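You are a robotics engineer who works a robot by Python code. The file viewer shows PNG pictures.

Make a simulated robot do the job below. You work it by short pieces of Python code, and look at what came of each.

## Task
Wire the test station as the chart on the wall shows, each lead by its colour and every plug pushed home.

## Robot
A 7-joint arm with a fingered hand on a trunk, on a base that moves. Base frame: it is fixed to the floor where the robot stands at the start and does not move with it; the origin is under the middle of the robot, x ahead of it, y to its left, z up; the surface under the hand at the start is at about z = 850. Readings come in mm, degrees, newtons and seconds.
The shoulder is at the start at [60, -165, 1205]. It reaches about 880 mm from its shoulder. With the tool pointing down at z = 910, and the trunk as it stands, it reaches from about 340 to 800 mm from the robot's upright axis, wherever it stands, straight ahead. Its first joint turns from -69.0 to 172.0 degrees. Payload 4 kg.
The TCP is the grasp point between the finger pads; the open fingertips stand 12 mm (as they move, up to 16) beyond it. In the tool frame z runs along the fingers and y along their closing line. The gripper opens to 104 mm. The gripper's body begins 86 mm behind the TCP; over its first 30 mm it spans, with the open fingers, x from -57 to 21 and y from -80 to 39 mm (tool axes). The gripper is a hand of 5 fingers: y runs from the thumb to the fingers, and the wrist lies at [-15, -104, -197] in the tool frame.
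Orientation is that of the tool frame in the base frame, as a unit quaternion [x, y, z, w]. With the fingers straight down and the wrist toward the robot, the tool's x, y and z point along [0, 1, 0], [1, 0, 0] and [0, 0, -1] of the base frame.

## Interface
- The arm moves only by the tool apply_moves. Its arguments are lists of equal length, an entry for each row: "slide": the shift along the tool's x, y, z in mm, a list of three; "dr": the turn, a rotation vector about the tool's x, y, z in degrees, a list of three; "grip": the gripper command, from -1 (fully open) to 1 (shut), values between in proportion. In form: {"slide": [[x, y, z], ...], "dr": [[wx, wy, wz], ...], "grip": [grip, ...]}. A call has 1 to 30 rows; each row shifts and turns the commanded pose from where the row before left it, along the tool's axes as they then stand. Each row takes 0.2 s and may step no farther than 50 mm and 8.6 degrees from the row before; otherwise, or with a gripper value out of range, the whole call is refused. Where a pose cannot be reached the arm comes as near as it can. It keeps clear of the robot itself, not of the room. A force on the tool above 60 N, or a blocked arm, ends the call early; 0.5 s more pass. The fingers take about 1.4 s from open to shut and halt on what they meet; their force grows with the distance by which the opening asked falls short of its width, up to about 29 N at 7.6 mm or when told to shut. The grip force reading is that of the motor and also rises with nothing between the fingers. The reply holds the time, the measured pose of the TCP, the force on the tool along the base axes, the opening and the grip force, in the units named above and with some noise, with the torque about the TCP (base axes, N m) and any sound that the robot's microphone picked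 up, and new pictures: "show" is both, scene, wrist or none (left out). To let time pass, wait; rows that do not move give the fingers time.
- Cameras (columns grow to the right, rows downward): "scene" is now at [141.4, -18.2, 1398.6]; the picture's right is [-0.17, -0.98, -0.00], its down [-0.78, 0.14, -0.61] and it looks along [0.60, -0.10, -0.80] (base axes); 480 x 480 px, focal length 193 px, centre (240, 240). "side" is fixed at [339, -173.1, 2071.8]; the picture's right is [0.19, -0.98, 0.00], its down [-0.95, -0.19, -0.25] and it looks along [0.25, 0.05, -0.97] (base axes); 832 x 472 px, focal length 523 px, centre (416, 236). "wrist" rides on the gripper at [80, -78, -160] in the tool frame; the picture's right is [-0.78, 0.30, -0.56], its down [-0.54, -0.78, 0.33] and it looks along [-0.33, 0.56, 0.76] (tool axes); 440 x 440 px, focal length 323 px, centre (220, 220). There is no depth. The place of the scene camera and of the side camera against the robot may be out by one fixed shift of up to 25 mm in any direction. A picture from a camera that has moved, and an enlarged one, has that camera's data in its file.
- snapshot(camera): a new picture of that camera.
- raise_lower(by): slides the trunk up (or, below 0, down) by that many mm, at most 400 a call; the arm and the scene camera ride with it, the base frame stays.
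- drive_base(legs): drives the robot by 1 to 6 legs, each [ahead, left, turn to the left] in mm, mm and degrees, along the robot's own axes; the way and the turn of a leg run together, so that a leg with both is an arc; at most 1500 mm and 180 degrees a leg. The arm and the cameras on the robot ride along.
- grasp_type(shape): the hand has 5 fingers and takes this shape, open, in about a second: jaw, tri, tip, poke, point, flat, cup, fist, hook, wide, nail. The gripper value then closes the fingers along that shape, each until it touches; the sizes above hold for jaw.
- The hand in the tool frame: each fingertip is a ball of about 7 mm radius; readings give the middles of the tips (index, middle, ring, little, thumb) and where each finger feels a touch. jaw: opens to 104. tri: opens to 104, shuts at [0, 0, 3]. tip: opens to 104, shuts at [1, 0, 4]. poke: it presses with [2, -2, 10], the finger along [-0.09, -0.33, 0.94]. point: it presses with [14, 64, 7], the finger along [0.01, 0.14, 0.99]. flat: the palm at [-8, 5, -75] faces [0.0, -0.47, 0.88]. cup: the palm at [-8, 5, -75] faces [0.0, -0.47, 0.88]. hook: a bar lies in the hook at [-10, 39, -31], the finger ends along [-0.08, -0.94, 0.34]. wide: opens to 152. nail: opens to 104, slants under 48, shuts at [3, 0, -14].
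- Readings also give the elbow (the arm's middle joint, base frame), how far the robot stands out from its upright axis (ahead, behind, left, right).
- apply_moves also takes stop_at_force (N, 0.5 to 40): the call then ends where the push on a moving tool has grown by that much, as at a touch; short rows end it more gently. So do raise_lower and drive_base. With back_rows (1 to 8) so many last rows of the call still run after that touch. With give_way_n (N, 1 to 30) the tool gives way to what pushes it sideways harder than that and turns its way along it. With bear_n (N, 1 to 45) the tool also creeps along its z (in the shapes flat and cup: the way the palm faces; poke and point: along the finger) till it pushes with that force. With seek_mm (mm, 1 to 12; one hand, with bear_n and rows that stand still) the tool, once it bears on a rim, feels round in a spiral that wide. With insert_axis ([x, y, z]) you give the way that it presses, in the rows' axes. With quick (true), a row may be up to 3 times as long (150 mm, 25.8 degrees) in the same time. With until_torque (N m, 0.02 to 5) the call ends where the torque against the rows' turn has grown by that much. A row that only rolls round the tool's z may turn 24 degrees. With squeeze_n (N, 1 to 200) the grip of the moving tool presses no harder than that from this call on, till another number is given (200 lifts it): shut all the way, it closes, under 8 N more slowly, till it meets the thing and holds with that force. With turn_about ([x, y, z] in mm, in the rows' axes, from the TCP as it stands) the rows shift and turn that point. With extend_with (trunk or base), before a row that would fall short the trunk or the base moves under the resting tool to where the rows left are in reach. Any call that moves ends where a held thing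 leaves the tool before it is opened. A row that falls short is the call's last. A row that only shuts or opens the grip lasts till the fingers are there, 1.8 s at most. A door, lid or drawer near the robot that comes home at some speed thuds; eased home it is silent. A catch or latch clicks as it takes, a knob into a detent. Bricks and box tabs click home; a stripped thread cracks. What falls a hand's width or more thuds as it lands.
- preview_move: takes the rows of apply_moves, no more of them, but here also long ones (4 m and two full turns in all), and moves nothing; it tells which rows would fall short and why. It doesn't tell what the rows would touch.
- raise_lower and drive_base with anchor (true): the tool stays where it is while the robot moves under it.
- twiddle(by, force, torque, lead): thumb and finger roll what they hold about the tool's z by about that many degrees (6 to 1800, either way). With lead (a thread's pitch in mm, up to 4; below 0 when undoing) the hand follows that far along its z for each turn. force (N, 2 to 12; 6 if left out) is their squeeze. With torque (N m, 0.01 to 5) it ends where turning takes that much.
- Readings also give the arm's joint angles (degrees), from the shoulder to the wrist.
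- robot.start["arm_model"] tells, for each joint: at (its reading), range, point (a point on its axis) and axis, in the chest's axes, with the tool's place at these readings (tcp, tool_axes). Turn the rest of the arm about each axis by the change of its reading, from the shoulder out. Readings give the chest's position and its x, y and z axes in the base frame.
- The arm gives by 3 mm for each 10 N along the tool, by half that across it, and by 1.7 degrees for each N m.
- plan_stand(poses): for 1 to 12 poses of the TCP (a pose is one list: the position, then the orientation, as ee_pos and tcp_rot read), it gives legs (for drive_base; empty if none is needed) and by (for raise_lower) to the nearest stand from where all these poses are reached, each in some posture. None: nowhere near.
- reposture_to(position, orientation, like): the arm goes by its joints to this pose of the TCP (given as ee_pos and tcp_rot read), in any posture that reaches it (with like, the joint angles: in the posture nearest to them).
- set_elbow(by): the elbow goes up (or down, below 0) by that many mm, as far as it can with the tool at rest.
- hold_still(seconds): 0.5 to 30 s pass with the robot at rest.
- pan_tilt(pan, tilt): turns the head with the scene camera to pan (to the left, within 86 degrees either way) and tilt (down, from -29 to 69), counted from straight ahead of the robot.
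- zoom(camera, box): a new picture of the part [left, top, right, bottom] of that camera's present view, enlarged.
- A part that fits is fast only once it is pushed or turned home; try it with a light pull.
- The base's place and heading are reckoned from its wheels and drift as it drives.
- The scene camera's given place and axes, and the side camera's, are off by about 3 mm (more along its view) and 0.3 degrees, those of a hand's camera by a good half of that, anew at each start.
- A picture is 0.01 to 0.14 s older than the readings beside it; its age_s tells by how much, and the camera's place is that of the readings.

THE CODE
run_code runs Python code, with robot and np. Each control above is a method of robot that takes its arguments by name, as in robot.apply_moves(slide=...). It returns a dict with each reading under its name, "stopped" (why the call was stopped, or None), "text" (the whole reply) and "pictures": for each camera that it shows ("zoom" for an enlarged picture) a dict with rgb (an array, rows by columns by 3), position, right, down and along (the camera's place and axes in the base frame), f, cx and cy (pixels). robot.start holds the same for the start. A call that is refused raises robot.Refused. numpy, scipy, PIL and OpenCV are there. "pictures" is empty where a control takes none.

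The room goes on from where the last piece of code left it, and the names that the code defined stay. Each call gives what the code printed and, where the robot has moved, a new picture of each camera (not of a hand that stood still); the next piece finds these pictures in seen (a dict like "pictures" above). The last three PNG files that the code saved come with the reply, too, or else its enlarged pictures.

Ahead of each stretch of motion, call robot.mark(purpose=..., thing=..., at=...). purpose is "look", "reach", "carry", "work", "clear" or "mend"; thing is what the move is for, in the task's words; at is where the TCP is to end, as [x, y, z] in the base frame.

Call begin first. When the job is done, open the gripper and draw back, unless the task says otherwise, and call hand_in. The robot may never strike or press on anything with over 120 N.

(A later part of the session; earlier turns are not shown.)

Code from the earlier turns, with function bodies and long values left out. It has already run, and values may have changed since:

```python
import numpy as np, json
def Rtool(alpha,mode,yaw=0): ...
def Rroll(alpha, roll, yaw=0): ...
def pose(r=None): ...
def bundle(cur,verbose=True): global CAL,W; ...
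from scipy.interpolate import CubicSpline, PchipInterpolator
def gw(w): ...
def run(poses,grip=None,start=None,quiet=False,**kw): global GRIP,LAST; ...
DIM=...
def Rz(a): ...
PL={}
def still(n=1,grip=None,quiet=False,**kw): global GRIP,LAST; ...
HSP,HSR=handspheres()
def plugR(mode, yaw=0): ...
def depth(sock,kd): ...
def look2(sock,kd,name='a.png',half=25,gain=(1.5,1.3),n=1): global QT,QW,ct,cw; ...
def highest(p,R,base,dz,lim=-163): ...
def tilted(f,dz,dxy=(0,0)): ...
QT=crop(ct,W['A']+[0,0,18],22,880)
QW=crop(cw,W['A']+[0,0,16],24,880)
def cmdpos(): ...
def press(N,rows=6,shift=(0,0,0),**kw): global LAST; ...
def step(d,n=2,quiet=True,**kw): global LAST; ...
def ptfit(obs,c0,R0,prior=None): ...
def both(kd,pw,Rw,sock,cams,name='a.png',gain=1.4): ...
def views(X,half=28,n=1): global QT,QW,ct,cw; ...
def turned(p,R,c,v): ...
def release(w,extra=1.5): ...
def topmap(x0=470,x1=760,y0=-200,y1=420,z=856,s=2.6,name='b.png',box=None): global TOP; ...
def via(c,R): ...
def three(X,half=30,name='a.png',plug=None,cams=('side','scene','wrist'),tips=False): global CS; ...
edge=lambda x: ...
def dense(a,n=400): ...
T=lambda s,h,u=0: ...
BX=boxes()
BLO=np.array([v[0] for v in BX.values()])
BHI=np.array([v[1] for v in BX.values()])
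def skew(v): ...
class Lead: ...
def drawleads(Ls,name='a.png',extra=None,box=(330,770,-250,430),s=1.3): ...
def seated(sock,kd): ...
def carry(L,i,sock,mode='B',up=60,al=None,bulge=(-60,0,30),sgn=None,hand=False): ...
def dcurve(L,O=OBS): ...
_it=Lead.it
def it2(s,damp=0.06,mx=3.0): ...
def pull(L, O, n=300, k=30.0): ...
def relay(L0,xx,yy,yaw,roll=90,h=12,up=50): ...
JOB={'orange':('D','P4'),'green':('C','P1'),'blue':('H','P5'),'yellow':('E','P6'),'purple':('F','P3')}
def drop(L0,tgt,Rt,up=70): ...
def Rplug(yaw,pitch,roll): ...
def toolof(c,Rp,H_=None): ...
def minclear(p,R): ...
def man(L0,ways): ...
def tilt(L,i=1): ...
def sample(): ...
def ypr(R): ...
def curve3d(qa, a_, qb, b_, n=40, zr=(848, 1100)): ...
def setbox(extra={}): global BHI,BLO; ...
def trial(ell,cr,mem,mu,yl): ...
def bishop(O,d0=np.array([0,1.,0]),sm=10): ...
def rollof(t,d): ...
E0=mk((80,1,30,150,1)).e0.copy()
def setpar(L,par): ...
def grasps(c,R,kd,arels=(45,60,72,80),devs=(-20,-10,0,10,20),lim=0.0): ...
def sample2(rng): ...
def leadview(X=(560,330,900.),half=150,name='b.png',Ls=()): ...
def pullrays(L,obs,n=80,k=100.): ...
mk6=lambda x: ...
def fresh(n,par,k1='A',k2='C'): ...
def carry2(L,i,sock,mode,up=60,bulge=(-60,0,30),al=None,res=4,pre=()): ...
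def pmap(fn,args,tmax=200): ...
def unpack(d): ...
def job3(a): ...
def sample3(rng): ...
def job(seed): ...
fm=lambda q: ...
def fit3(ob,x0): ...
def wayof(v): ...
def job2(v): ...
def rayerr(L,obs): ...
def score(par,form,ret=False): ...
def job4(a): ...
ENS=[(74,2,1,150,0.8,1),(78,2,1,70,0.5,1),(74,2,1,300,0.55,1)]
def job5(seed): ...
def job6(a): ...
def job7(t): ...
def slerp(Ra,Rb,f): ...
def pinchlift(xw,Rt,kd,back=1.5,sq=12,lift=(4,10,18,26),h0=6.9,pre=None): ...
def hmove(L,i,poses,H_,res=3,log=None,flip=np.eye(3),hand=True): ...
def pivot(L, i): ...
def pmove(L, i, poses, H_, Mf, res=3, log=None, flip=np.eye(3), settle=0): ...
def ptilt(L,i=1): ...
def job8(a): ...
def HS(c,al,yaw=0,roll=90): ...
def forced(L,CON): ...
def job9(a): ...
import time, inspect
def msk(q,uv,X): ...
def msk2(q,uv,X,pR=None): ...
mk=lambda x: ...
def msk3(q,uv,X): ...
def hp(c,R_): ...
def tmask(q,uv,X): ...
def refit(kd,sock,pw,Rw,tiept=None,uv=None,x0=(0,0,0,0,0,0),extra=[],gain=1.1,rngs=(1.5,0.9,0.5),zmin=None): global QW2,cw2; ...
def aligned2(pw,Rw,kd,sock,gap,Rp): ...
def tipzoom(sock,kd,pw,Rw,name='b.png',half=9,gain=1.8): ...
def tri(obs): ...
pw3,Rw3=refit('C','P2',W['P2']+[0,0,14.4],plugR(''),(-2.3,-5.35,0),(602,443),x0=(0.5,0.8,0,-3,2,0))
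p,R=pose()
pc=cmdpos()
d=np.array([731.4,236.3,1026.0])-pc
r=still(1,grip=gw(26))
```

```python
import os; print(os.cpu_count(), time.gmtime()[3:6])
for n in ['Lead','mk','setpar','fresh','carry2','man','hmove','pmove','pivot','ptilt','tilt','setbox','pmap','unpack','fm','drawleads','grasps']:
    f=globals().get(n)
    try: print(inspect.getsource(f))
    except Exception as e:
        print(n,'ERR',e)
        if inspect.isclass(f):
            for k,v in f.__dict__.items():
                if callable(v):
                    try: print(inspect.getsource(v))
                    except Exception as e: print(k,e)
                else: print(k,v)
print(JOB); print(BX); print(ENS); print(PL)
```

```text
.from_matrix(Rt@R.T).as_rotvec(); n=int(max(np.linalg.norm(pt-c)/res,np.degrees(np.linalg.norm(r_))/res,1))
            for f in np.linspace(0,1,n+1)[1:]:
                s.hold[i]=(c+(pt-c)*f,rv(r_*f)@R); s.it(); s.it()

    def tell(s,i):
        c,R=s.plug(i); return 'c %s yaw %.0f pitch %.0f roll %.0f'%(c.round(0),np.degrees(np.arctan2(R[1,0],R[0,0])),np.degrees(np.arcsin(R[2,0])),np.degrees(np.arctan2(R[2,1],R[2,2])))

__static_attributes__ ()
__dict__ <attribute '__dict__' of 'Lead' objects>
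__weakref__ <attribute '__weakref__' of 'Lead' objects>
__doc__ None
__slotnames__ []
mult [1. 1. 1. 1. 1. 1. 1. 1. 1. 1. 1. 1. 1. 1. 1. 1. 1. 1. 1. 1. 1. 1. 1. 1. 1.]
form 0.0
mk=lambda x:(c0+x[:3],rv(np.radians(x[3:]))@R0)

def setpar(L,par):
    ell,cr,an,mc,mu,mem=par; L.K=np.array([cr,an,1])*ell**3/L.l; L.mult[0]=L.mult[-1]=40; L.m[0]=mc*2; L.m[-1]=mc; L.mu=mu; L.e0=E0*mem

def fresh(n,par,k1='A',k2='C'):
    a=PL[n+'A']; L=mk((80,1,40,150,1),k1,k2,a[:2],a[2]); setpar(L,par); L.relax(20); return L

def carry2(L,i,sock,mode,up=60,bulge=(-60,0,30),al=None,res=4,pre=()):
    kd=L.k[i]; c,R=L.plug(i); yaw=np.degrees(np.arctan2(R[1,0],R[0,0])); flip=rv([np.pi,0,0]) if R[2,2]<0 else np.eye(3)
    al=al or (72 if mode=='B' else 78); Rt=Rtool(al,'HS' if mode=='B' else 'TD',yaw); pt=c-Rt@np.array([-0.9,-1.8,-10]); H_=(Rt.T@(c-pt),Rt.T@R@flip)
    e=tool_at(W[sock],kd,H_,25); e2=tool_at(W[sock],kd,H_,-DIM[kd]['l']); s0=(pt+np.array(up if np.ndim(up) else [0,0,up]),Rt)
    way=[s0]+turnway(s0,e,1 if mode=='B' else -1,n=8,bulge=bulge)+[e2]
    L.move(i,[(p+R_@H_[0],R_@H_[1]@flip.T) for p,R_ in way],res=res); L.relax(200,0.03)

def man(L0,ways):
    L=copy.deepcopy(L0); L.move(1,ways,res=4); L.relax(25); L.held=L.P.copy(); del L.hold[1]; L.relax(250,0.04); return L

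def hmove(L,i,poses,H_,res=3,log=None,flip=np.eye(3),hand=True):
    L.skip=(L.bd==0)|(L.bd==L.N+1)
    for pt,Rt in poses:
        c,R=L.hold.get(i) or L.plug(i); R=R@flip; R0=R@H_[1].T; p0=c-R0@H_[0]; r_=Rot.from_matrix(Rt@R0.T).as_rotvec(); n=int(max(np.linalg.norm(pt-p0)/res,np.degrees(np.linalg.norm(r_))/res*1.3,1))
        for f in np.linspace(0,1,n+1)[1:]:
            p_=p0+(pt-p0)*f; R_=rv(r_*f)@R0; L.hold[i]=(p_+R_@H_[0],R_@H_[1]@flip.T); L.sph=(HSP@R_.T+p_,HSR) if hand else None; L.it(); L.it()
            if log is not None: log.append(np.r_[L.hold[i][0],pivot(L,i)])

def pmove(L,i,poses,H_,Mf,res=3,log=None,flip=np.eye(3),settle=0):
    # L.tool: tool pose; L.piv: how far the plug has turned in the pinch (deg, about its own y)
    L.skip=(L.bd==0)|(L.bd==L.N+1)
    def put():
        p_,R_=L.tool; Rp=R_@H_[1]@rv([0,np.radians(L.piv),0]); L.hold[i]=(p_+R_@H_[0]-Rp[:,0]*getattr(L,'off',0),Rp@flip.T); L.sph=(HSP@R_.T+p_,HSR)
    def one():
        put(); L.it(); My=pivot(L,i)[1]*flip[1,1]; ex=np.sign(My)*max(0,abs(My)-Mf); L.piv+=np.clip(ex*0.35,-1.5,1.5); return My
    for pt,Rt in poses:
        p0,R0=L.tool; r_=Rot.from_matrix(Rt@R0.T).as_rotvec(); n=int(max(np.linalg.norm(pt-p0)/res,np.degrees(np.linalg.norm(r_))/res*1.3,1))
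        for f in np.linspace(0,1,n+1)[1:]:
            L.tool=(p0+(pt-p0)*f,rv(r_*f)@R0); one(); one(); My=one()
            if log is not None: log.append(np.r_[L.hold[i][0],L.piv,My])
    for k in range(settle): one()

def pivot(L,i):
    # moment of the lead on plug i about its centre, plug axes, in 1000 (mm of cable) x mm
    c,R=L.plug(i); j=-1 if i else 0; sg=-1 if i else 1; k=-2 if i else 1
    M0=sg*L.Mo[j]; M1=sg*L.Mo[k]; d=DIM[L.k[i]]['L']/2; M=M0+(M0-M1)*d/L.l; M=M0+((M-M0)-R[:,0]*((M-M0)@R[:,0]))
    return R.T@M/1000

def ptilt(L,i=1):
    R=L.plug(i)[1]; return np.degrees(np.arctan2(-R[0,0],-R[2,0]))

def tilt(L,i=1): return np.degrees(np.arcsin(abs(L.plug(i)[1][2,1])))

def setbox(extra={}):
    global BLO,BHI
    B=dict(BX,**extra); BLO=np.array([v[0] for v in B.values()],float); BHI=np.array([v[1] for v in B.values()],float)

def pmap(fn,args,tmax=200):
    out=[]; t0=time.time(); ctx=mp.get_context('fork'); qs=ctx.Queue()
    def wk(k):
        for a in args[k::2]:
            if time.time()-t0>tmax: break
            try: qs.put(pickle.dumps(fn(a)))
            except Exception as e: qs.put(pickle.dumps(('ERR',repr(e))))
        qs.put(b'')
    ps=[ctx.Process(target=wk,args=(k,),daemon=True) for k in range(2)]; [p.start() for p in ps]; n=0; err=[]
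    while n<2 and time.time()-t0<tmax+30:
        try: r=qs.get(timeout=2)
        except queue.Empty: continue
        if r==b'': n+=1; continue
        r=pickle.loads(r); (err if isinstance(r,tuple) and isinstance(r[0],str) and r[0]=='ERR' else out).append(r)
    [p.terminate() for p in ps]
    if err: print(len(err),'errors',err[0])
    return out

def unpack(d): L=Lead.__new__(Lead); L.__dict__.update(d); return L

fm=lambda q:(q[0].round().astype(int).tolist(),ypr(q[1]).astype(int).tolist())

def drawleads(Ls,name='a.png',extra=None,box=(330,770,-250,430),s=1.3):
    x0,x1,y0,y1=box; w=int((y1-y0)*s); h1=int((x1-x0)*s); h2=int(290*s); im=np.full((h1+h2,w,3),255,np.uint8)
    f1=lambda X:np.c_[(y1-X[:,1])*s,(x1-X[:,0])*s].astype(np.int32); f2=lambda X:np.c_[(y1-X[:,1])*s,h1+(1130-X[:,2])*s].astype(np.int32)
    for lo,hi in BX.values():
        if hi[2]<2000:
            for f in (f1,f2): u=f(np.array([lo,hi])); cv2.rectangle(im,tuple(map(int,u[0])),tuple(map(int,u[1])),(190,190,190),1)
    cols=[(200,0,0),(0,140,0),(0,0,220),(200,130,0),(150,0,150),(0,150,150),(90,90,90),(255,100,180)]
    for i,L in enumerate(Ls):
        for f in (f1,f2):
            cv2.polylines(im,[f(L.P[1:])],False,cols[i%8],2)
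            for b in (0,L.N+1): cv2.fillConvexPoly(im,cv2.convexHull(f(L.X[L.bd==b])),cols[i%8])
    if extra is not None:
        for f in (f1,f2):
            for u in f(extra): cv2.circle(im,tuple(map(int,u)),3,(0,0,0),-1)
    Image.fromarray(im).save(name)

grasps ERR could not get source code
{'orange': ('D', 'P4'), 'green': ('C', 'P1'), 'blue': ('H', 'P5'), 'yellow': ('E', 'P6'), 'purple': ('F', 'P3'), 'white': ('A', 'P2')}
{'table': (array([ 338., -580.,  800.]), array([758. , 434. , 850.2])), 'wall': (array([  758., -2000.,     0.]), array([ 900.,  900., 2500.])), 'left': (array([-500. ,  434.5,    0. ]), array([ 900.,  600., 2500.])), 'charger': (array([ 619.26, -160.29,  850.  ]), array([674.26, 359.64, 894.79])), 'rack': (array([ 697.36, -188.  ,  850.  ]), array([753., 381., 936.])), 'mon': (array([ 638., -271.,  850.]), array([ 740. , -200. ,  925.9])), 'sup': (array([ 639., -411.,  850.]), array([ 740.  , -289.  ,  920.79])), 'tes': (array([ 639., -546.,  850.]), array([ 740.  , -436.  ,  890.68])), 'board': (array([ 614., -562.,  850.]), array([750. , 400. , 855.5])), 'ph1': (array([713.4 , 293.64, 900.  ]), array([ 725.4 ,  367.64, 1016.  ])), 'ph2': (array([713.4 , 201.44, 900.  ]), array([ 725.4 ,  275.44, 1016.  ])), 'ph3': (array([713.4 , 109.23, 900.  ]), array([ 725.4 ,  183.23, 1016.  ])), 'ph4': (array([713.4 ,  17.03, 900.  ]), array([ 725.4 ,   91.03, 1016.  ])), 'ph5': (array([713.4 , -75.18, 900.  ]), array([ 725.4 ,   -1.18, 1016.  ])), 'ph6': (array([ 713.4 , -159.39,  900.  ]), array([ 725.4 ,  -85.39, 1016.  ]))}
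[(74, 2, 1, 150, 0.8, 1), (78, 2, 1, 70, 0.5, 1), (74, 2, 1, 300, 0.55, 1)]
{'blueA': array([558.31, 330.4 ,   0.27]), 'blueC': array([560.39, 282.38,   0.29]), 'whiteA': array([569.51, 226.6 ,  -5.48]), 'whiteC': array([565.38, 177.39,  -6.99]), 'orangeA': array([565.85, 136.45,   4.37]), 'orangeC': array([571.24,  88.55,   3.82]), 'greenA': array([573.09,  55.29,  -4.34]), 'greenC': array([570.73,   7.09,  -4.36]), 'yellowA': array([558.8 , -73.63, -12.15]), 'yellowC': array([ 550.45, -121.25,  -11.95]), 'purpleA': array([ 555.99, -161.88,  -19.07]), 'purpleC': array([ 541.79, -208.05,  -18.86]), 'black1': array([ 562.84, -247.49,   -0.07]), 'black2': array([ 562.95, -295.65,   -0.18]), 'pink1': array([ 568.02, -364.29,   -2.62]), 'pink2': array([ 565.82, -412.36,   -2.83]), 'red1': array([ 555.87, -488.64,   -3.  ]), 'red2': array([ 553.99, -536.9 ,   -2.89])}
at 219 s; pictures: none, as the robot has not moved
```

```python
print(os.cpu_count(), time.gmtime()[3:6])
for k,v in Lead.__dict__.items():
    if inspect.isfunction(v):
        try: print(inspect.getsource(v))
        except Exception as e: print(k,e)
print(E0.round(2), HSP, HSR)
```

```text
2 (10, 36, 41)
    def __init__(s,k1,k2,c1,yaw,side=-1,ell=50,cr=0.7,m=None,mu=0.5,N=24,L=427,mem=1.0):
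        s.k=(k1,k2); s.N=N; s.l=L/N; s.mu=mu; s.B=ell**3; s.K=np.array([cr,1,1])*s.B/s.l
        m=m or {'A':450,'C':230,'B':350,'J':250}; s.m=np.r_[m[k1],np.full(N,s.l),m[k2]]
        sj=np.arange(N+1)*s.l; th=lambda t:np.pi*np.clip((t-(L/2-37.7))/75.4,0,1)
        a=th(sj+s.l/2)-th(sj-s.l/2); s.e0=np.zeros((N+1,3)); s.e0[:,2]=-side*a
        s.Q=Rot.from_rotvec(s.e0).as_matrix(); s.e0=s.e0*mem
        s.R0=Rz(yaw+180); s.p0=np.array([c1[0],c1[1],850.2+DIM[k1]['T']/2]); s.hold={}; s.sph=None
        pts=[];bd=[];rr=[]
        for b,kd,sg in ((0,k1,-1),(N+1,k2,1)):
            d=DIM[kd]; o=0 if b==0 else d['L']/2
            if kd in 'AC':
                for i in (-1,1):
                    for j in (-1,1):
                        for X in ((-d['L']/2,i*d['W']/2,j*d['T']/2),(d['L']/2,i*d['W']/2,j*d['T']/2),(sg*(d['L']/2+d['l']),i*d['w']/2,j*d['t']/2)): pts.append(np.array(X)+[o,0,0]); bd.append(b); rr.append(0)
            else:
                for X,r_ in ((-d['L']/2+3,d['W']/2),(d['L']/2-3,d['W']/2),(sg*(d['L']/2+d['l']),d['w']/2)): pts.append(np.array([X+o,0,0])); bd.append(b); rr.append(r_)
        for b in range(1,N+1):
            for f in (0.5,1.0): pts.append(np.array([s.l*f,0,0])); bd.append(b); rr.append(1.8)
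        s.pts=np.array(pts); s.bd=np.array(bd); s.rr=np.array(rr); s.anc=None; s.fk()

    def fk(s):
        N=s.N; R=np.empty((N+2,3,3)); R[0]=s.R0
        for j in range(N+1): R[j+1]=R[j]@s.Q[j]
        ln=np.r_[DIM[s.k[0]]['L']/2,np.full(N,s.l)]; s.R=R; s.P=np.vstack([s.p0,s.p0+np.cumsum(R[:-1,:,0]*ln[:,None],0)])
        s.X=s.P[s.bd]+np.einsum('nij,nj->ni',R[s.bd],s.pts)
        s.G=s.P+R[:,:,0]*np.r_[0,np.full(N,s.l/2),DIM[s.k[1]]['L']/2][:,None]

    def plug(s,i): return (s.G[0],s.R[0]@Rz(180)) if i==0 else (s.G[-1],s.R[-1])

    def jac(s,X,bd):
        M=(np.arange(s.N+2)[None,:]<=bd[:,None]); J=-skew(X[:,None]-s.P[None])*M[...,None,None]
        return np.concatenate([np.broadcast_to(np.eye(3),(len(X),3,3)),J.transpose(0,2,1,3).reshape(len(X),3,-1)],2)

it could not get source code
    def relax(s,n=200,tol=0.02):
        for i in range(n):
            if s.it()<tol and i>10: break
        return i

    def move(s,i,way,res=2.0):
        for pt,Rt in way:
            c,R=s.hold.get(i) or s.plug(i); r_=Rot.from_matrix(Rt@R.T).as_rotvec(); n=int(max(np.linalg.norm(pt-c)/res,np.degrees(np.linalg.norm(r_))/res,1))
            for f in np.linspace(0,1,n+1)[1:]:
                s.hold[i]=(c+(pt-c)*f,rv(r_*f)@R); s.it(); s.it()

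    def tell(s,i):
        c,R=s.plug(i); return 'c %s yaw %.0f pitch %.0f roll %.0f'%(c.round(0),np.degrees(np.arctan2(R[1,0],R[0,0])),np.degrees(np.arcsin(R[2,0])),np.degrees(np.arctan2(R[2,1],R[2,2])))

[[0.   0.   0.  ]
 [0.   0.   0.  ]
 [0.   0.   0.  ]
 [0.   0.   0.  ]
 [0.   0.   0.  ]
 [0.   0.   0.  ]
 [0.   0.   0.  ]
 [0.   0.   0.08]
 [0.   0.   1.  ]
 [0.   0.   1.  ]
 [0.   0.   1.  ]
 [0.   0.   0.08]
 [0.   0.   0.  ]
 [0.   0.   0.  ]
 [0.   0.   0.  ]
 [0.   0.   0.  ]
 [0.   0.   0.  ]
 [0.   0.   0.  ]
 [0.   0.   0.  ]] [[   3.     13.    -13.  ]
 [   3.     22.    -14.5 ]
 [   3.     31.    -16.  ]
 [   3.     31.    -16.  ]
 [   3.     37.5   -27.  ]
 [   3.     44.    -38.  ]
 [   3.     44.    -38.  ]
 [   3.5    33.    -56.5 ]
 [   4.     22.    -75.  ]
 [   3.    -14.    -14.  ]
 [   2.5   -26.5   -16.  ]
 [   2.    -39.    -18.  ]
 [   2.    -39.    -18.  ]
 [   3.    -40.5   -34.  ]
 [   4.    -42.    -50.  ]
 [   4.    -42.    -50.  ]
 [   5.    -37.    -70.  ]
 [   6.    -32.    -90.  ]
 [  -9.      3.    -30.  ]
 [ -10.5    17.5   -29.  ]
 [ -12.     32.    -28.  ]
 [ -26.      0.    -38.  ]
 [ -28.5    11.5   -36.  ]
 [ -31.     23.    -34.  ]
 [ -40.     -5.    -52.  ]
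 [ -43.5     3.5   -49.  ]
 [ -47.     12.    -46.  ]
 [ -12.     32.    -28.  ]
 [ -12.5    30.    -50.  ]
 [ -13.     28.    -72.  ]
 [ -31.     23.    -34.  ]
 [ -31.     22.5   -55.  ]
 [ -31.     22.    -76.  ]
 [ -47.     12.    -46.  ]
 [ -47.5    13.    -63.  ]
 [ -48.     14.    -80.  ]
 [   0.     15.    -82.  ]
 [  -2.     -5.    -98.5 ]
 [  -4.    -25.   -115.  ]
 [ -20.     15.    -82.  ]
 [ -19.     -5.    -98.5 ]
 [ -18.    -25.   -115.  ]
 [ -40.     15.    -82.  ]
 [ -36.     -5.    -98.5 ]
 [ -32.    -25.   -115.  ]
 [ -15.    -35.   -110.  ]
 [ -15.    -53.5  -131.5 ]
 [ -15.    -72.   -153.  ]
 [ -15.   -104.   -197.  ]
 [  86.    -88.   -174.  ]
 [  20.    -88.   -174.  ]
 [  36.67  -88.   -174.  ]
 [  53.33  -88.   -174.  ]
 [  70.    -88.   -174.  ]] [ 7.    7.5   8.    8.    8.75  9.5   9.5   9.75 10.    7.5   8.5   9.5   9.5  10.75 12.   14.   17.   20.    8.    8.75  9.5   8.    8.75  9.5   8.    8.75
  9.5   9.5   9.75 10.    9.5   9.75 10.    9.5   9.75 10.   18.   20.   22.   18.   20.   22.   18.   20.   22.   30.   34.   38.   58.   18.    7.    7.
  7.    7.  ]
at 219 s; pictures: none, as the robot has not moved
```

```python
print(Lead.it, Lead.it is it2, Lead.it is it)
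import dis
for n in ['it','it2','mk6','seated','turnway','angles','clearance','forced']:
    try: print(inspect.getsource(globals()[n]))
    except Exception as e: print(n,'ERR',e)
Ls_=[k for k,v in globals().items() if isinstance(v,Lead)]; print(Ls_)
L_=globals()[Ls_[0]]; print({k:(v if np.size(v)<8 else np.shape(v)) for k,v in L_.__dict__.items() if k not in('hold','sph','tool','anc')})
```

```text
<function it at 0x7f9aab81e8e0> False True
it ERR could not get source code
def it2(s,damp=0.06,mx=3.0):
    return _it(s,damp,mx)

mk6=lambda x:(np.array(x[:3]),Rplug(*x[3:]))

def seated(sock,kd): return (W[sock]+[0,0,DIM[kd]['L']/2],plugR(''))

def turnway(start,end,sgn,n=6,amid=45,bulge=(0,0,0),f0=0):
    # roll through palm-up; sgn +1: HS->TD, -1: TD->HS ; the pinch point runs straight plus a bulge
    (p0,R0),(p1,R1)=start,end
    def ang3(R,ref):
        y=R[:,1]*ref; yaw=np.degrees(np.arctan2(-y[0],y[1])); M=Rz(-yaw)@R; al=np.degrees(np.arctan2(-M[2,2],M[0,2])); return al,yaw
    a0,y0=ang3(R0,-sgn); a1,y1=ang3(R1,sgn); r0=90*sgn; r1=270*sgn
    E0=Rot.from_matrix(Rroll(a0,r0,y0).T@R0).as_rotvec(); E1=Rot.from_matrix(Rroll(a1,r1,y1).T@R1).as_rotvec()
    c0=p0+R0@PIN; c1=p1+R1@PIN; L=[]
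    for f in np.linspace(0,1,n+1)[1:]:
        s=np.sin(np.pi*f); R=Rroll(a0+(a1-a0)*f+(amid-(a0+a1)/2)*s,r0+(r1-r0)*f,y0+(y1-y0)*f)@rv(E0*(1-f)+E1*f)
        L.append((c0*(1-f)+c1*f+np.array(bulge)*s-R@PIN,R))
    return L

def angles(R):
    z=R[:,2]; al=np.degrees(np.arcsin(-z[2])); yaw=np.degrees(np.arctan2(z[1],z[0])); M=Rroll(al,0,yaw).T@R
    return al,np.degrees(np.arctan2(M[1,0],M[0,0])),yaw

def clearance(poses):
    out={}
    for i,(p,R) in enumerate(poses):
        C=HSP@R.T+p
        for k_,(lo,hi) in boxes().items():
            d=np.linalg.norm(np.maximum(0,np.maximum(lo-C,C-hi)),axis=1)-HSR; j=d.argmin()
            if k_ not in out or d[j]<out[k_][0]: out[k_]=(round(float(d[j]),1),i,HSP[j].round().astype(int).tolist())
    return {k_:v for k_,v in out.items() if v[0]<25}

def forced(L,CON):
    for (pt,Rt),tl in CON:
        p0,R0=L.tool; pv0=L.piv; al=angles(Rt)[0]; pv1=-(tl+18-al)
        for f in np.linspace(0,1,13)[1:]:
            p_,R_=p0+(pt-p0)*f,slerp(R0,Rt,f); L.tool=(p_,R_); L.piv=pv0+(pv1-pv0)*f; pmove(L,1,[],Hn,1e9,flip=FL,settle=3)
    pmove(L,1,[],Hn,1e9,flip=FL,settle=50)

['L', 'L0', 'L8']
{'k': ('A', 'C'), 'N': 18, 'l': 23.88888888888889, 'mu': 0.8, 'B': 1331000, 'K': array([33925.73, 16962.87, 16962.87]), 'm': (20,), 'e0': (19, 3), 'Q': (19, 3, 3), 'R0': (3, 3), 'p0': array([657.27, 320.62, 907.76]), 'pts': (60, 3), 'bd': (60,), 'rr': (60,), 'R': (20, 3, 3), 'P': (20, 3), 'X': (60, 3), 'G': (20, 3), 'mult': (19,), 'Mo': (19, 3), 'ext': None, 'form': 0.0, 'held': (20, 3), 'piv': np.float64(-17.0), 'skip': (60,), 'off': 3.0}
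at 219 s; pictures: none, as the robot has not moved
```

```python
print(L_.e0[:,2], L_.m, L_.mult, L_.mu)
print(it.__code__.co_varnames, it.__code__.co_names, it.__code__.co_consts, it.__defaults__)
print(_it is it); 
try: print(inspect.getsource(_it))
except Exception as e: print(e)
print(it.__code__.co_filename, it.__code__.co_firstlineno)
import linecache
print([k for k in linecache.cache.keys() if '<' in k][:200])
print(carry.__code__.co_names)
```

```text
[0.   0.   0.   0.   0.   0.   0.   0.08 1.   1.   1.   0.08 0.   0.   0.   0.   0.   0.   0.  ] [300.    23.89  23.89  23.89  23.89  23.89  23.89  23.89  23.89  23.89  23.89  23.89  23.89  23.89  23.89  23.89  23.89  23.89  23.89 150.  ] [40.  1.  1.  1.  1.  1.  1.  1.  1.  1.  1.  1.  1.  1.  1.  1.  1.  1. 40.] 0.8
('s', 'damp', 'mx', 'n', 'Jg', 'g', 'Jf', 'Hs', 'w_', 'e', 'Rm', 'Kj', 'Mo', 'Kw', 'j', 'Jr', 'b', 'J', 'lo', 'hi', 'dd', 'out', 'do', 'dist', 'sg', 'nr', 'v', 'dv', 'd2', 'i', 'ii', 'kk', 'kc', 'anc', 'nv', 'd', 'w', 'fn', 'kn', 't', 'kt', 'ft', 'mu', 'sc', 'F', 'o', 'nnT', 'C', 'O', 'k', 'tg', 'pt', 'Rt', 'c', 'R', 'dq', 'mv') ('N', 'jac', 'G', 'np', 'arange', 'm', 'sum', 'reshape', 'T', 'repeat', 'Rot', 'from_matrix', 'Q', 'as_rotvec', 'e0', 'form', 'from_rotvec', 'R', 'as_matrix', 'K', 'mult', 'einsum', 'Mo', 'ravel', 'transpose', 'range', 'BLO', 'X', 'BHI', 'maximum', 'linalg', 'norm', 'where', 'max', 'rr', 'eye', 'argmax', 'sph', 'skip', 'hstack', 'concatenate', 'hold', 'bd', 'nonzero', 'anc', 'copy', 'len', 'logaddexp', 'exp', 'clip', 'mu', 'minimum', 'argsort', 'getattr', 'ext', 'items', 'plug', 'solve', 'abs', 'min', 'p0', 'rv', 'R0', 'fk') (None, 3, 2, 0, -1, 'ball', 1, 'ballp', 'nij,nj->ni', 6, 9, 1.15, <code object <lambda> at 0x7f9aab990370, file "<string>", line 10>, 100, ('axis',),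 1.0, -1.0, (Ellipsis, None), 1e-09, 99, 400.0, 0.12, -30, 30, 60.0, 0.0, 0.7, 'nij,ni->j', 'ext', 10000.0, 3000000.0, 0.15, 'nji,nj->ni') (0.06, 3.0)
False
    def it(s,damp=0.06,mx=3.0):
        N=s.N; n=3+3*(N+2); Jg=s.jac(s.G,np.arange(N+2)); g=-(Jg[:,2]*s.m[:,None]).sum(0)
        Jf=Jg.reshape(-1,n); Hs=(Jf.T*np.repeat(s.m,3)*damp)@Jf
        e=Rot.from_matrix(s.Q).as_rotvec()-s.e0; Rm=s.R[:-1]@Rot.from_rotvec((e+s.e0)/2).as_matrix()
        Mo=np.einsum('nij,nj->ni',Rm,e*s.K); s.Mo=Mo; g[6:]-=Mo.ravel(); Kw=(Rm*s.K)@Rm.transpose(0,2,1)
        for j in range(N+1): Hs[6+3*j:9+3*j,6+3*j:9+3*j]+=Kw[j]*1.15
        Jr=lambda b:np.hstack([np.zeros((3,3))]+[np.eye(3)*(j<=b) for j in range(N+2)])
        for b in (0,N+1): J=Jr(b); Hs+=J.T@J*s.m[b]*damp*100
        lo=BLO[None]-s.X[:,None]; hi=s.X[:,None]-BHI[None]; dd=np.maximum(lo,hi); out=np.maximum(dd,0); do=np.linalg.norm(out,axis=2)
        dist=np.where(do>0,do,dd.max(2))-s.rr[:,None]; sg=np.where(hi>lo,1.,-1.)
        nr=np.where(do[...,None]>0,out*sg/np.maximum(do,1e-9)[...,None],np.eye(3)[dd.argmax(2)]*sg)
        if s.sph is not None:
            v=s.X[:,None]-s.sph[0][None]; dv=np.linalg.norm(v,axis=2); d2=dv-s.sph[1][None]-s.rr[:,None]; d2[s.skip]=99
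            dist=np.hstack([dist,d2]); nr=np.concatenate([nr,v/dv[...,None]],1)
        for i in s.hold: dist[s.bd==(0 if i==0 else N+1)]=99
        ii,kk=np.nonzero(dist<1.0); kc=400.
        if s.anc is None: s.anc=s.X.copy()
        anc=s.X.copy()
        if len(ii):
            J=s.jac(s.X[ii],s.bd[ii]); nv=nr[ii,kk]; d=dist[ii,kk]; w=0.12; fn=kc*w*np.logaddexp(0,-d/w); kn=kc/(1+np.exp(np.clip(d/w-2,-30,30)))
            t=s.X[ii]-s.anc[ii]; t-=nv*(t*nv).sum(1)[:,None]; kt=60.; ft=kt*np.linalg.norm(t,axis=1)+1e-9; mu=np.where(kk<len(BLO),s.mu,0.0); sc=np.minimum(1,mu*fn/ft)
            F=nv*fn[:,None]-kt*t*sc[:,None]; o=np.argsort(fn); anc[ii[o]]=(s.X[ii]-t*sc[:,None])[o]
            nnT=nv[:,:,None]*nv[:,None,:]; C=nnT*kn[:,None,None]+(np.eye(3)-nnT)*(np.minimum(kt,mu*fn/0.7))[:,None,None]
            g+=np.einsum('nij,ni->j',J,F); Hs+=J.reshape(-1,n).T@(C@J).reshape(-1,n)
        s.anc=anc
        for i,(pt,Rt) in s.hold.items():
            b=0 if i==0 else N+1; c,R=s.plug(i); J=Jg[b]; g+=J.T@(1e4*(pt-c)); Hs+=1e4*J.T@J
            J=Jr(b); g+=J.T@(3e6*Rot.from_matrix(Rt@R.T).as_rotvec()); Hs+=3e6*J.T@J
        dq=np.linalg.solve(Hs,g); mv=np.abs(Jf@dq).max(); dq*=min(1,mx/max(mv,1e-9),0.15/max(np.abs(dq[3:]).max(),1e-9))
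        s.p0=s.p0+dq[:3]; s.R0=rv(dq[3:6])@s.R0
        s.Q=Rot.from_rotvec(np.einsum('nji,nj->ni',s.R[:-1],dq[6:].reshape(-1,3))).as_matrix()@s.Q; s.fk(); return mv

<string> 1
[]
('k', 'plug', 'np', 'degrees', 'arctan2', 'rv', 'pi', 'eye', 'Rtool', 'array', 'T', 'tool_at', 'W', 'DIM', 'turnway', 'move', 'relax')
at 219 s; pictures: none, as the robot has not moved
```

```python
import copy
def newlead(par,k1,k2,xy,yaw):
    L=Lead(k1,k2,xy,yaw,side=-1,N=18,L=430); L.ext=None; setpar(L,par)
    if k1!='A': L.m[0]=L.m[-1]=par[3]*(1.6 if k1=='B' else 1.1)
    L.skip=(L.bd==0)|(L.bd==L.N+1); return L
def fresh(n,par):
    k1,k2,key={'pink':('J','J','pink1'),'red':('B','B','red1'),'black':('B','B','black1')}.get(n,('A','C',n+'A'))
    a=PL[key]; L=newlead(par,k1,k2,a[:2],a[2]); L.relax(20); return L
setbox()
PC=np.array([2.1,-1.8,-9.0])   # plug centre in the tool after a nail pick
def grasp(c,Rp,mode,al,back=1.5):
    yaw=np.degrees(np.arctan2(Rp[1,0],Rp[0,0])); Rt=Rtool(al,mode,yaw); u=Rz(yaw)[:,0]
    pin=np.r_[c[:2],850+7.5]-u*back; p=pin-Rt@np.array([2.5,-1.8,-13.5]); return (p,Rt),yaw
def oripath(al0,yaw0,mode,al1,f,amid=45,lag=0.0):
    sg=1 if mode=='HS' else -1; s=np.sin(np.pi*f); fr=np.clip(f+lag*np.sin(2*np.pi*f)/(2*np.pi),0,1)
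    return Rroll(al0+(al1-al0)*f+(amid-(al0+al1)/2)*s,90*sg+180*sg*fr,yaw0*(1-f))
def firstway(c,Rp,kd,sock,mode,al,wp,fs,amid=45,lag=0,n=18,gap=8):
    g,yaw=grasp(c,Rp,mode,al); H_=(g[1].T@(c-g[0]),g[1].T@Rz(yaw)); d=DIM[kd]
    end=W[sock]+[0,0,gap+d['l']+d['L']/2]
    pts=np.array([c,c+[0,0,22]]+list(wp)+[end+[0,0,12],end]); F=np.r_[0,0,fs,1,1]
    t=np.r_[0,np.cumsum(np.maximum(np.linalg.norm(np.diff(pts,axis=0),axis=1),np.diff(F)*300))]
    u=np.linspace(0,t[-1],max(n,int(t[-1]/25)))[1:]; C=PchipInterpolator(t,pts)(u); f=PchipInterpolator(t,F)(u)
    way=[]
    for ci,fi in zip(C,f): R_=oripath(al,yaw,mode,90-al,fi,amid,lag); way.append((ci-R_@H_[0],R_))
    return g,H_,way,(way[-1][0]-[0,0,gap+d['l']],way[-1][1])
def simfirst(n,i,sock,par,mode,al,wp,fs,amid=45,lag=0,hand=False,res=5,L=None,keep=False):
    L=fresh(n,par) if L is None else copy.deepcopy(L); c,Rp=L.plug(i); g,H_,way,seat=firstway(c,Rp,L.k[i],sock,mode,al,wp,fs,amid,lag)
    log=[]; tr=[]
    for w_ in way: hmove(L,i,[w_],H_,res=res,log=log,hand=hand); tr.append(L.P.copy())
    hmove(L,i,[seat],H_,res=res,hand=hand); L.sph=None; L.relax(120,0.05); log=np.array(log)
    return L,np.abs(log[:,4]).max(),np.array(tr),way
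t0=time.time(); out=[]
for mode in ('HS','TD'):
    for par in ENS:
        L,My,tr,way=simfirst('orange',0,'D',par,mode,70,[(570,140,930),(600,135,965)],(0.25,0.7)); print(mode,L.tell(1),round(My,1)); out.append(L)
print(time.time()-t0); drawleads(out,'a.png')
```

```text
Traceback (most recent call last):
  File "code210", line 35, in <module>
    L,My,tr,way=simfirst('orange',0,'D',par,mode,70,[(570,140,930),(600,135,965)],(0.25,0.7)); print(mode,L.tell(1),round(My,1)); out.append(L)
                ~~~~~~~~^^^^^^^^^^^^^^^^^^^^^^^^^^^^^^^^^^^^^^^^^^^^^^^^^^^^^^^^^^^^^^^^^^^^^
  File "code210", line 27, in simfirst
    L=fresh(n,par) if L is None else copy.deepcopy(L); c,Rp=L.plug(i); g,H_,way,seat=firstway(c,Rp,L.k[i],sock,mode,al,wp,fs,amid,lag)
      ~~~~~^^^^^^^
  File "code210", line 8, in fresh
    a=PL[key]; L=newlead(par,k1,k2,a[:2],a[2]); L.relax(20); return L
                                                ~~~~~~~^^^^
  File "code93", line 69, in relax
    if s.it()<tol and i>10: break
       ~~~~^^
ValueError: operands could not be broadcast together with shapes (19,3) (25,3)
at 219 s; pictures: none, as the robot has not moved
```

```python
def newlead(par,k1,k2,xy,yaw):
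    L=Lead(k1,k2,xy,yaw,side=-1,N=18,L=430); L.ext=None; L.mult=np.ones(19); L.form=0.0; setpar(L,par)
    if k1!='A': L.m[0]=L.m[-1]=par[3]*(1.6 if k1=='B' else 1.1)
    L.skip=(L.bd==0)|(L.bd==L.N+1); return L
L=fresh('orange',ENS[0]); print(L.tell(0),L.tell(1),L.P[:,0].min())
t0=time.time(); out=[]
for mode in ('HS','TD'):
    for par in ENS:
        L,My,tr,way=simfirst('orange',0,'D',par,mode,70,[(570,140,930),(600,135,965)],(0.25,0.7)); print(mode,L.tell(1),round(My,1)); out.append(L)
print(time.time()-t0); drawleads(out,'a.png')
```

```text
c [566. 136. 854.] yaw 4 pitch 1 roll 0 c [567.  91. 854.] yaw 5 pitch 1 roll 0 352.7752194492709
HS c [562.  67. 856.] yaw -86 pitch 2 roll 82 12.7
HS c [571.  44. 857.] yaw -97 pitch 4 roll 88 12.5
HS c [557.  71. 856.] yaw -92 pitch 1 roll 87 13.5
TD c [572.  87. 858.] yaw 14 pitch 6 roll 51 18.2
TD c [602.  73. 856.] yaw 22 pitch 6 roll 13 17.5
TD c [571.  89. 854.] yaw 28 pitch 1 roll 3 20.0
3.96301531791687
at 219 s; pictures: a.png
```

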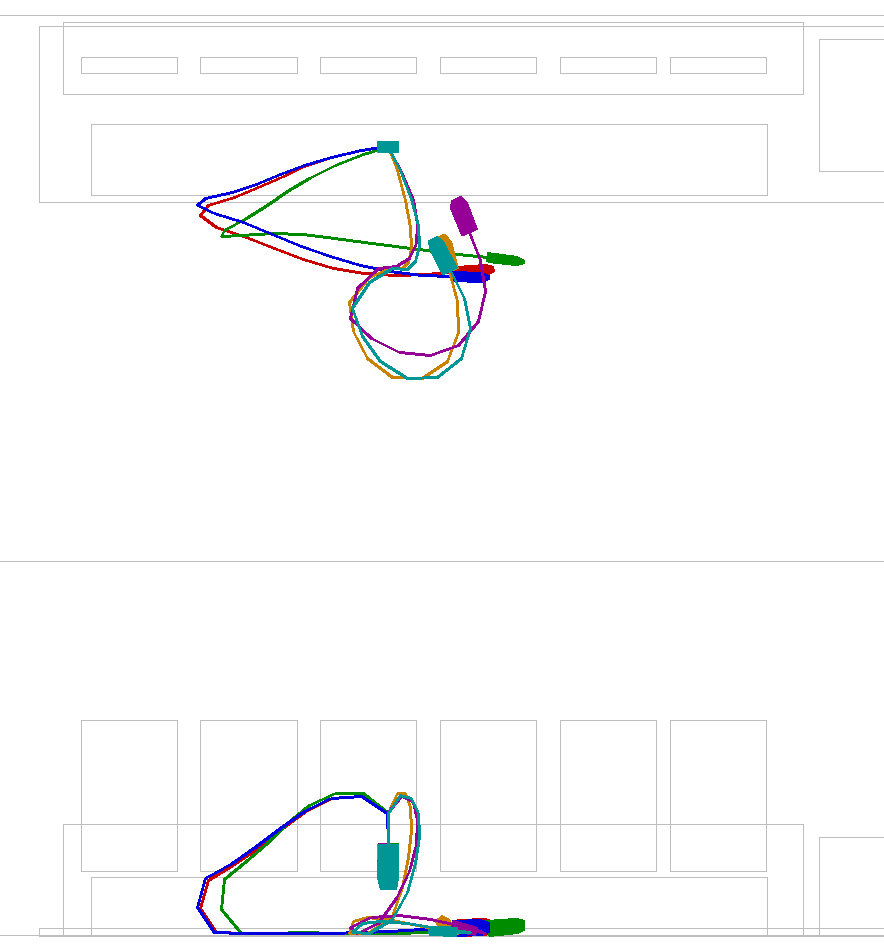

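```python
def polyof(n):
    L=fresh(n,ENS[0]); return dense(np.vstack([L.plug(0)[0]+L.plug(0)[1][:,0]*22,L.P,L.plug(1)[0]+L.plug(1)[1][:,0]*17]),120)
LEFT=['blue','orange','green','yellow','purple','black','pink','red']
POLY={n:polyof(n) for n in LEFT}
from scipy.spatial import cKDTree
def others(n,left): return cKDTree(np.vstack([POLY[m] for m in left if m!=n])[:,:2])
def selfx(P):
    Q=dense(P,90); D=np.linalg.norm(Q[:,None]-Q[None],axis=2); I=np.abs(np.arange(90)[:,None]-np.arange(90)[None])>10
    return D[I].min()
def evalfirst(x,par,hand=False):
    n,i,sock=x['n'],x['i'],x['sock']
    L,My,tr,way=simfirst(n,i,sock,par,x['mode'],x['al'],x['wp'],x['fs'],x['amid'],x['lag'],hand=hand,L=x.get('L0',{}).get(par))
    c,R=L.plug(1-i); T=x['tree']; hit=0
    for P in tr[2:]:
        Q=dense(P,60); Q=Q[Q[:,2]<860]
        if len(Q): hit+=float((T.query(Q[:,:2])[0]<5).any())
    Pe=dense(np.vstack([L.P,c+R[:,0]*15] if i==0 else [c+R[:,0]*20,L.P]),80); Pl=Pe[Pe[:,2]<864]; de=T.query(Pl[:,:2])[0].min() if len(Pl) else 99
    sx=min(selfx(P) for P in list(tr[::2])+[L.P]); dp_=T.query(c[:2])[0]
    tl=tilt(L,1-i); pit=abs(np.degrees(np.arcsin(R[2,0]))); Mx=abs(pivot(L,1-i)[0])
    cost=tl/10+pit/8+max(0,c[2]-858)/3+max(0,c[0]-580)/8+max(0,385-c[0])/8+hit*0.35+max(0,8-de)*0.3+max(0,28-dp_)*0.12+max(0,7-sx)*0.5+max(0,My-(24 if L.k[i]=='A' else 15))*0.5
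    return cost,dict(c=c.round(),ypr=ypr(R),My=round(My,1),hit=hit,de=round(de),sx=round(sx),dp=round(dp_),Mx=round(Mx,1)),L
def pathinfo(x):
    L=x.get('L0',{}).get(ENS[0]) or FR[x['n']]; c,Rp=L.plug(x['i']); g,H_,way,seat=firstway(c,Rp,L.k[x['i']],x['sock'],x['mode'],x['al'],x['wp'],x['fs'],x['amid'],x['lag'])
    C=np.array([p+R@H_[0] for p,R in way]); ln=np.linalg.norm(np.diff(C,axis=0),axis=1).sum(); cl=min(minclear(p,R) for p,R in way[1:])
    pcl=np.linalg.norm(np.maximum(0,np.maximum(BLO[None]-C[2:-2,None],C[2:-2,None]-BHI[None])),axis=2).min()
    return ln,cl,pcl
FR={n:fresh(n,ENS[0]) for n in LEFT}
def randx(n,i,rng,tree,yr):
    sock=JOB[n][i]
    while True:
        k=3; x=dict(n=n,i=i,sock=sock,mode=rng.choice(['HS','TD']),al=70 if i==0 else 80,amid=rng.uniform(20,70),lag=rng.uniform(-0.8,0.8),tree=tree)
        x['wp']=np.c_[rng.uniform(420,660,k),rng.uniform(*yr,k),rng.uniform(885,1130,k)]; x['fs']=np.clip(np.sort(rng.uniform(-0.1,1.3,k)),0,1)
        ln,cl,pcl=pathinfo(x)
        if ln<750 and cl>6 and pcl>22: x['ln']=ln; return x
def jobA(a):
    n,i,seed,yr=a; x=randx(n,i,np.random.default_rng(seed),TREE,yr); cst,inf,L=evalfirst(x,ENS[seed%3]); x.pop('tree'); return cst+x['ln']/400,x,inf
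TREE=others('orange',LEFT)
t0=time.time(); RS=pmap(jobA,[('orange',s%4==0 and 1 or 0,s,(60,300)) for s in range(2000)],tmax=200); print(len(RS),time.time()-t0)
RS.sort(key=lambda r:r[0])
for cst,x,inf in RS[:25]: print(round(cst,1),x['i'],x['mode'],round(x['ln']),x['wp'].round().tolist(),x['fs'].round(2),inf)
```

```text
357 200.72061038017273
2.8 1 HS 622 [[581.0, 170.0, 1005.0], [616.0, 278.0, 973.0], [574.0, 185.0, 944.0]] [0.57 0.85 0.96] {'c': array([585., 121., 855.]), 'ypr': array([-97.,  -3.,  -2.]), 'My': np.float64(11.6), 'hit': 0.0, 'de': 46, 'sx': 36, 'dp': 66, 'Mx': np.float64(1.5)}
2.9 0 HS 480 [[557.0, 170.0, 1114.0], [608.0, 103.0, 1041.0], [636.0, 123.0, 960.0]] [0.65 0.8  0.95] {'c': array([568.,  76., 854.]), 'ypr': array([-107.,   -1.,  179.]), 'My': np.float64(22.6), 'hit': 0.0, 'de': 6, 'sx': 39, 'dp': 21, 'Mx': np.float64(0.4)}
3.0 0 HS 688 [[512.0, 239.0, 996.0], [500.0, 142.0, 996.0], [642.0, 231.0, 1113.0]] [0.18 0.27 0.75] {'c': array([562.,  83., 855.]), 'ypr': array([-114.,   -8.,  179.]), 'My': np.float64(23.3), 'hit': 0.0, 'de': 13, 'sx': 39, 'dp': 27, 'Mx': np.float64(0.6)}
3.5 1 HS 719 [[489.0, 237.0, 1000.0], [578.0, 179.0, 1065.0], [485.0, 157.0, 1102.0]] [0.28 0.44 1.  ] {'c': array([592., 144., 854.]), 'ypr': array([-91.,  -1.,  -0.]), 'My': np.float64(13.4), 'hit': 0.0, 'de': 70, 'sx': 25, 'dp': 90, 'Mx': np.float64(0.8)}
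3.6 1 TD 402 [[563.0, 192.0, 910.0], [581.0, 172.0, 972.0], [653.0, 68.0, 993.0]] [0.76 0.84 1.  ] {'c': array([563., 163., 854.]), 'ypr': array([106.,   0.,  -1.]), 'My': np.float64(14.5), 'hit': 7.0, 'de': 21, 'sx': 39, 'dp': 106, 'Mx': np.float64(1.7)}
3.6 1 TD 618 [[525.0, 215.0, 912.0], [631.0, 173.0, 1006.0], [532.0, 132.0, 1041.0]] [0.16 0.4  0.94] {'c': array([584., 158., 854.]), 'ypr': array([97.,  0., -1.]), 'My': np.float64(17.2), 'hit': 1.0, 'de': 19, 'sx': 8, 'dp': 103, 'Mx': np.float64(1.9)}
3.7 1 HS 666 [[655.0, 214.0, 987.0], [629.0, 192.0, 1114.0], [584.0, 82.0, 985.0]] [0.2  0.39 0.71] {'c': array([582., 148., 854.]), 'ypr': array([  42.,    0., -179.]), 'My': np.float64(18.4), 'hit': 0.0, 'de': 32, 'sx': 33, 'dp': 93, 'Mx': np.float64(2.0)}
4.1 1 HS 551 [[570.0, 91.0, 929.0], [654.0, 186.0, 925.0], [586.0, 207.0, 1069.0]] [0.34 0.66 1.  ] {'c': array([584., 150., 854.]), 'ypr': array([  40.,    0., -179.]), 'My': np.float64(19.2), 'hit': 0.0, 'de': 35, 'sx': 10, 'dp': 95, 'Mx': np.float64(2.0)}
4.2 1 HS 663 [[622.0, 239.0, 964.0], [565.0, 80.0, 1083.0], [561.0, 132.0, 1016.0]] [0.37 0.58 0.75] {'c': array([598., 129., 854.]), 'ypr': array([-87.,  -2.,  -1.]), 'My': np.float64(14.2), 'hit': 0.0, 'de': 55, 'sx': 28, 'dp': 75, 'Mx': np.float64(1.2)}
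4.2 1 HS 729 [[567.0, 224.0, 1031.0], [594.0, 131.0, 972.0], [524.0, 216.0, 928.0]] [0.78 0.81 1.  ] {'c': array([568., 132., 854.]), 'ypr': array([-117.,   -0.,  177.]), 'My': np.float64(12.9), 'hit': 6.0, 'de': 57, 'sx': 32, 'dp': 76, 'Mx': np.float64(3.8)}
4.7 0 HS 556 [[596.0, 191.0, 1051.0], [534.0, 165.0, 1078.0], [616.0, 62.0, 1058.0]] [0.   0.91 1.  ] {'c': array([555.,  74., 855.]), 'ypr': array([-119.,   -7.,  179.]), 'My': np.float64(24.1), 'hit': 0.0, 'de': 5, 'sx': 42, 'dp': 18, 'Mx': np.float64(0.4)}
4.7 0 HS 404 [[562.0, 167.0, 1011.0], [586.0, 66.0, 1013.0], [630.0, 79.0, 925.0]] [0. 1. 1.] {'c': array([547.,  69., 853.]), 'ypr': array([-111.,    0.,  179.]), 'My': np.float64(23.6), 'hit': 0.0, 'de': 3, 'sx': 41, 'dp': 12, 'Mx': np.float64(0.5)}
4.8 1 HS 613 [[592.0, 298.0, 979.0], [588.0, 297.0, 936.0], [616.0, 281.0, 994.0]] [0.41 0.76 1.  ] {'c': array([589., 131., 855.]), 'ypr': array([-94.,  -3.,  -2.]), 'My': np.float64(15.5), 'hit': 4.0, 'de': 56, 'sx': 35, 'dp': 76, 'Mx': np.float64(1.5)}
4.9 0 HS 558 [[642.0, 183.0, 950.0], [604.0, 212.0, 991.0], [588.0, 71.0, 1097.0]] [0.31 0.49 1.  ] {'c': array([558.,  73., 854.]), 'ypr': array([-118.,   -4.,  179.]), 'My': np.float64(17.4), 'hit': 0.0, 'de': 3, 'sx': 40, 'dp': 16, 'Mx': np.float64(0.4)}
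5.0 1 HS 661 [[572.0, 250.0, 1017.0], [556.0, 144.0, 953.0], [521.0, 175.0, 1008.0]] [0.52 0.57 1.  ] {'c': array([597., 150., 854.]), 'ypr': array([-84.,  -1.,  -0.]), 'My': np.float64(17.3), 'hit': 0.0, 'de': 76, 'sx': 34, 'dp': 96, 'Mx': np.float64(0.9)}
5.1 1 HS 721 [[470.0, 131.0, 934.0], [463.0, 291.0, 1031.0], [547.0, 266.0, 964.0]] [0.48 1.   1.  ] {'c': array([589., 143., 854.]), 'ypr': array([-94.,  -1.,  -1.]), 'My': np.float64(15.6), 'hit': 5.0, 'de': 69, 'sx': 10, 'dp': 89, 'Mx': np.float64(0.9)}
5.2 1 HS 696 [[564.0, 194.0, 939.0], [591.0, 277.0, 1117.0], [549.0, 128.0, 1116.0]] [0.57 0.94 1.  ] {'c': array([602., 154., 855.]), 'ypr': array([-88.,  -6.,   0.]), 'My': np.float64(12.7), 'hit': 0.0, 'de': 81, 'sx': 19, 'dp': 100, 'Mx': np.float64(0.3)}
5.3 1 HS 690 [[505.0, 252.0, 975.0], [606.0, 264.0, 1123.0], [613.0, 120.0, 1120.0]] [0.12 0.43 1.  ] {'c': array([596., 155., 857.]), 'ypr': array([-100.,  -12.,   -0.]), 'My': np.float64(14.6), 'hit': 0.0, 'de': 82, 'sx': 20, 'dp': 101, 'Mx': np.float64(0.4)}
5.5 1 HS 743 [[485.0, 253.0, 955.0], [430.0, 153.0, 984.0], [529.0, 188.0, 1099.0]] [0.1  0.36 0.9 ] {'c': array([599., 150., 856.]), 'ypr': array([-91.,  -9.,  -1.]), 'My': np.float64(14.7), 'hit': 0.0, 'de': 77, 'sx': 21, 'dp': 97, 'Mx': np.float64(1.1)}
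5.9 0 HS 717 [[530.0, 289.0, 990.0], [567.0, 156.0, 912.0], [654.0, 149.0, 1088.0]] [0.43 0.92 1.  ] {'c': array([545.,  84., 857.]), 'ypr': array([-130.,  -13.,  167.]), 'My': np.float64(19.7), 'hit': 3.0, 'de': 15, 'sx': 40, 'dp': 27, 'Mx': np.float64(0.4)}
6.2 1 HS 728 [[642.0, 127.0, 1056.0], [502.0, 199.0, 1020.0], [480.0, 243.0, 1016.0]] [0.22 0.8  1.  ] {'c': array([588., 141., 855.]), 'ypr': array([-94.,  -5.,  -2.]), 'My': np.float64(18.1), 'hit': 3.0, 'de': 67, 'sx': 41, 'dp': 87, 'Mx': np.float64(1.5)}
6.3 0 HS 661 [[449.0, 96.0, 1016.0], [651.0, 219.0, 1038.0], [644.0, 123.0, 1060.0]] [0.51 0.88 1.  ] {'c': array([552.,  82., 858.]), 'ypr': array([-126.,  -13.,  154.]), 'My': np.float64(10.7), 'hit': 0.0, 'de': 12, 'sx': 42, 'dp': 25, 'Mx': np.float64(0.3)}
6.5 1 HS 732 [[492.0, 100.0, 1115.0], [500.0, 234.0, 1102.0], [606.0, 174.0, 997.0]] [0.89 1.   1.  ] {'c': array([593., 146., 854.]), 'ypr': array([-107.,   -1.,  177.]), 'My': np.float64(20.1), 'hit': 0.0, 'de': 73, 'sx': 39, 'dp': 92, 'Mx': np.float64(3.7)}
6.5 1 TD 621 [[492.0, 146.0, 920.0], [637.0, 251.0, 954.0], [610.0, 171.0, 1077.0]] [0.26 0.78 0.99] {'c': array([589., 137., 854.]), 'ypr': array([92.,  0., -2.]), 'My': np.float64(19.7), 'hit': 3.0, 'de': 7, 'sx': 36, 'dp': 83, 'Mx': np.float64(2.1)}
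6.5 1 HS 741 [[593.0, 106.0, 940.0], [487.0, 275.0, 890.0], [527.0, 271.0, 1047.0]] [0.42 0.45 0.5 ] {'c': array([591., 133., 854.]), 'ypr': array([-93.,  -2.,  -2.]), 'My': np.float64(13.5), 'hit': 0.0, 'de': 58, 'sx': 1, 'dp': 78, 'Mx': np.float64(1.5)}
at 219 s; pictures: none, as the robot has not moved
```

```python
import importlib.util as iu
print({m:bool(iu.find_spec(m)) for m in ('numba','jax','torch','cffi','llvmlite','threadpoolctl')})
import cProfile,pstats,io
L=fresh('orange',ENS[0]); t0=time.time()
for k in range(300): L.it()
print((time.time()-t0)/300*1000,'ms')
```

```text
{'numba': False, 'jax': False, 'torch': False, 'cffi': False, 'llvmlite': False, 'threadpoolctl': False}
2.343901793162028 ms
at 219 s; pictures: none, as the robot has not moved
```

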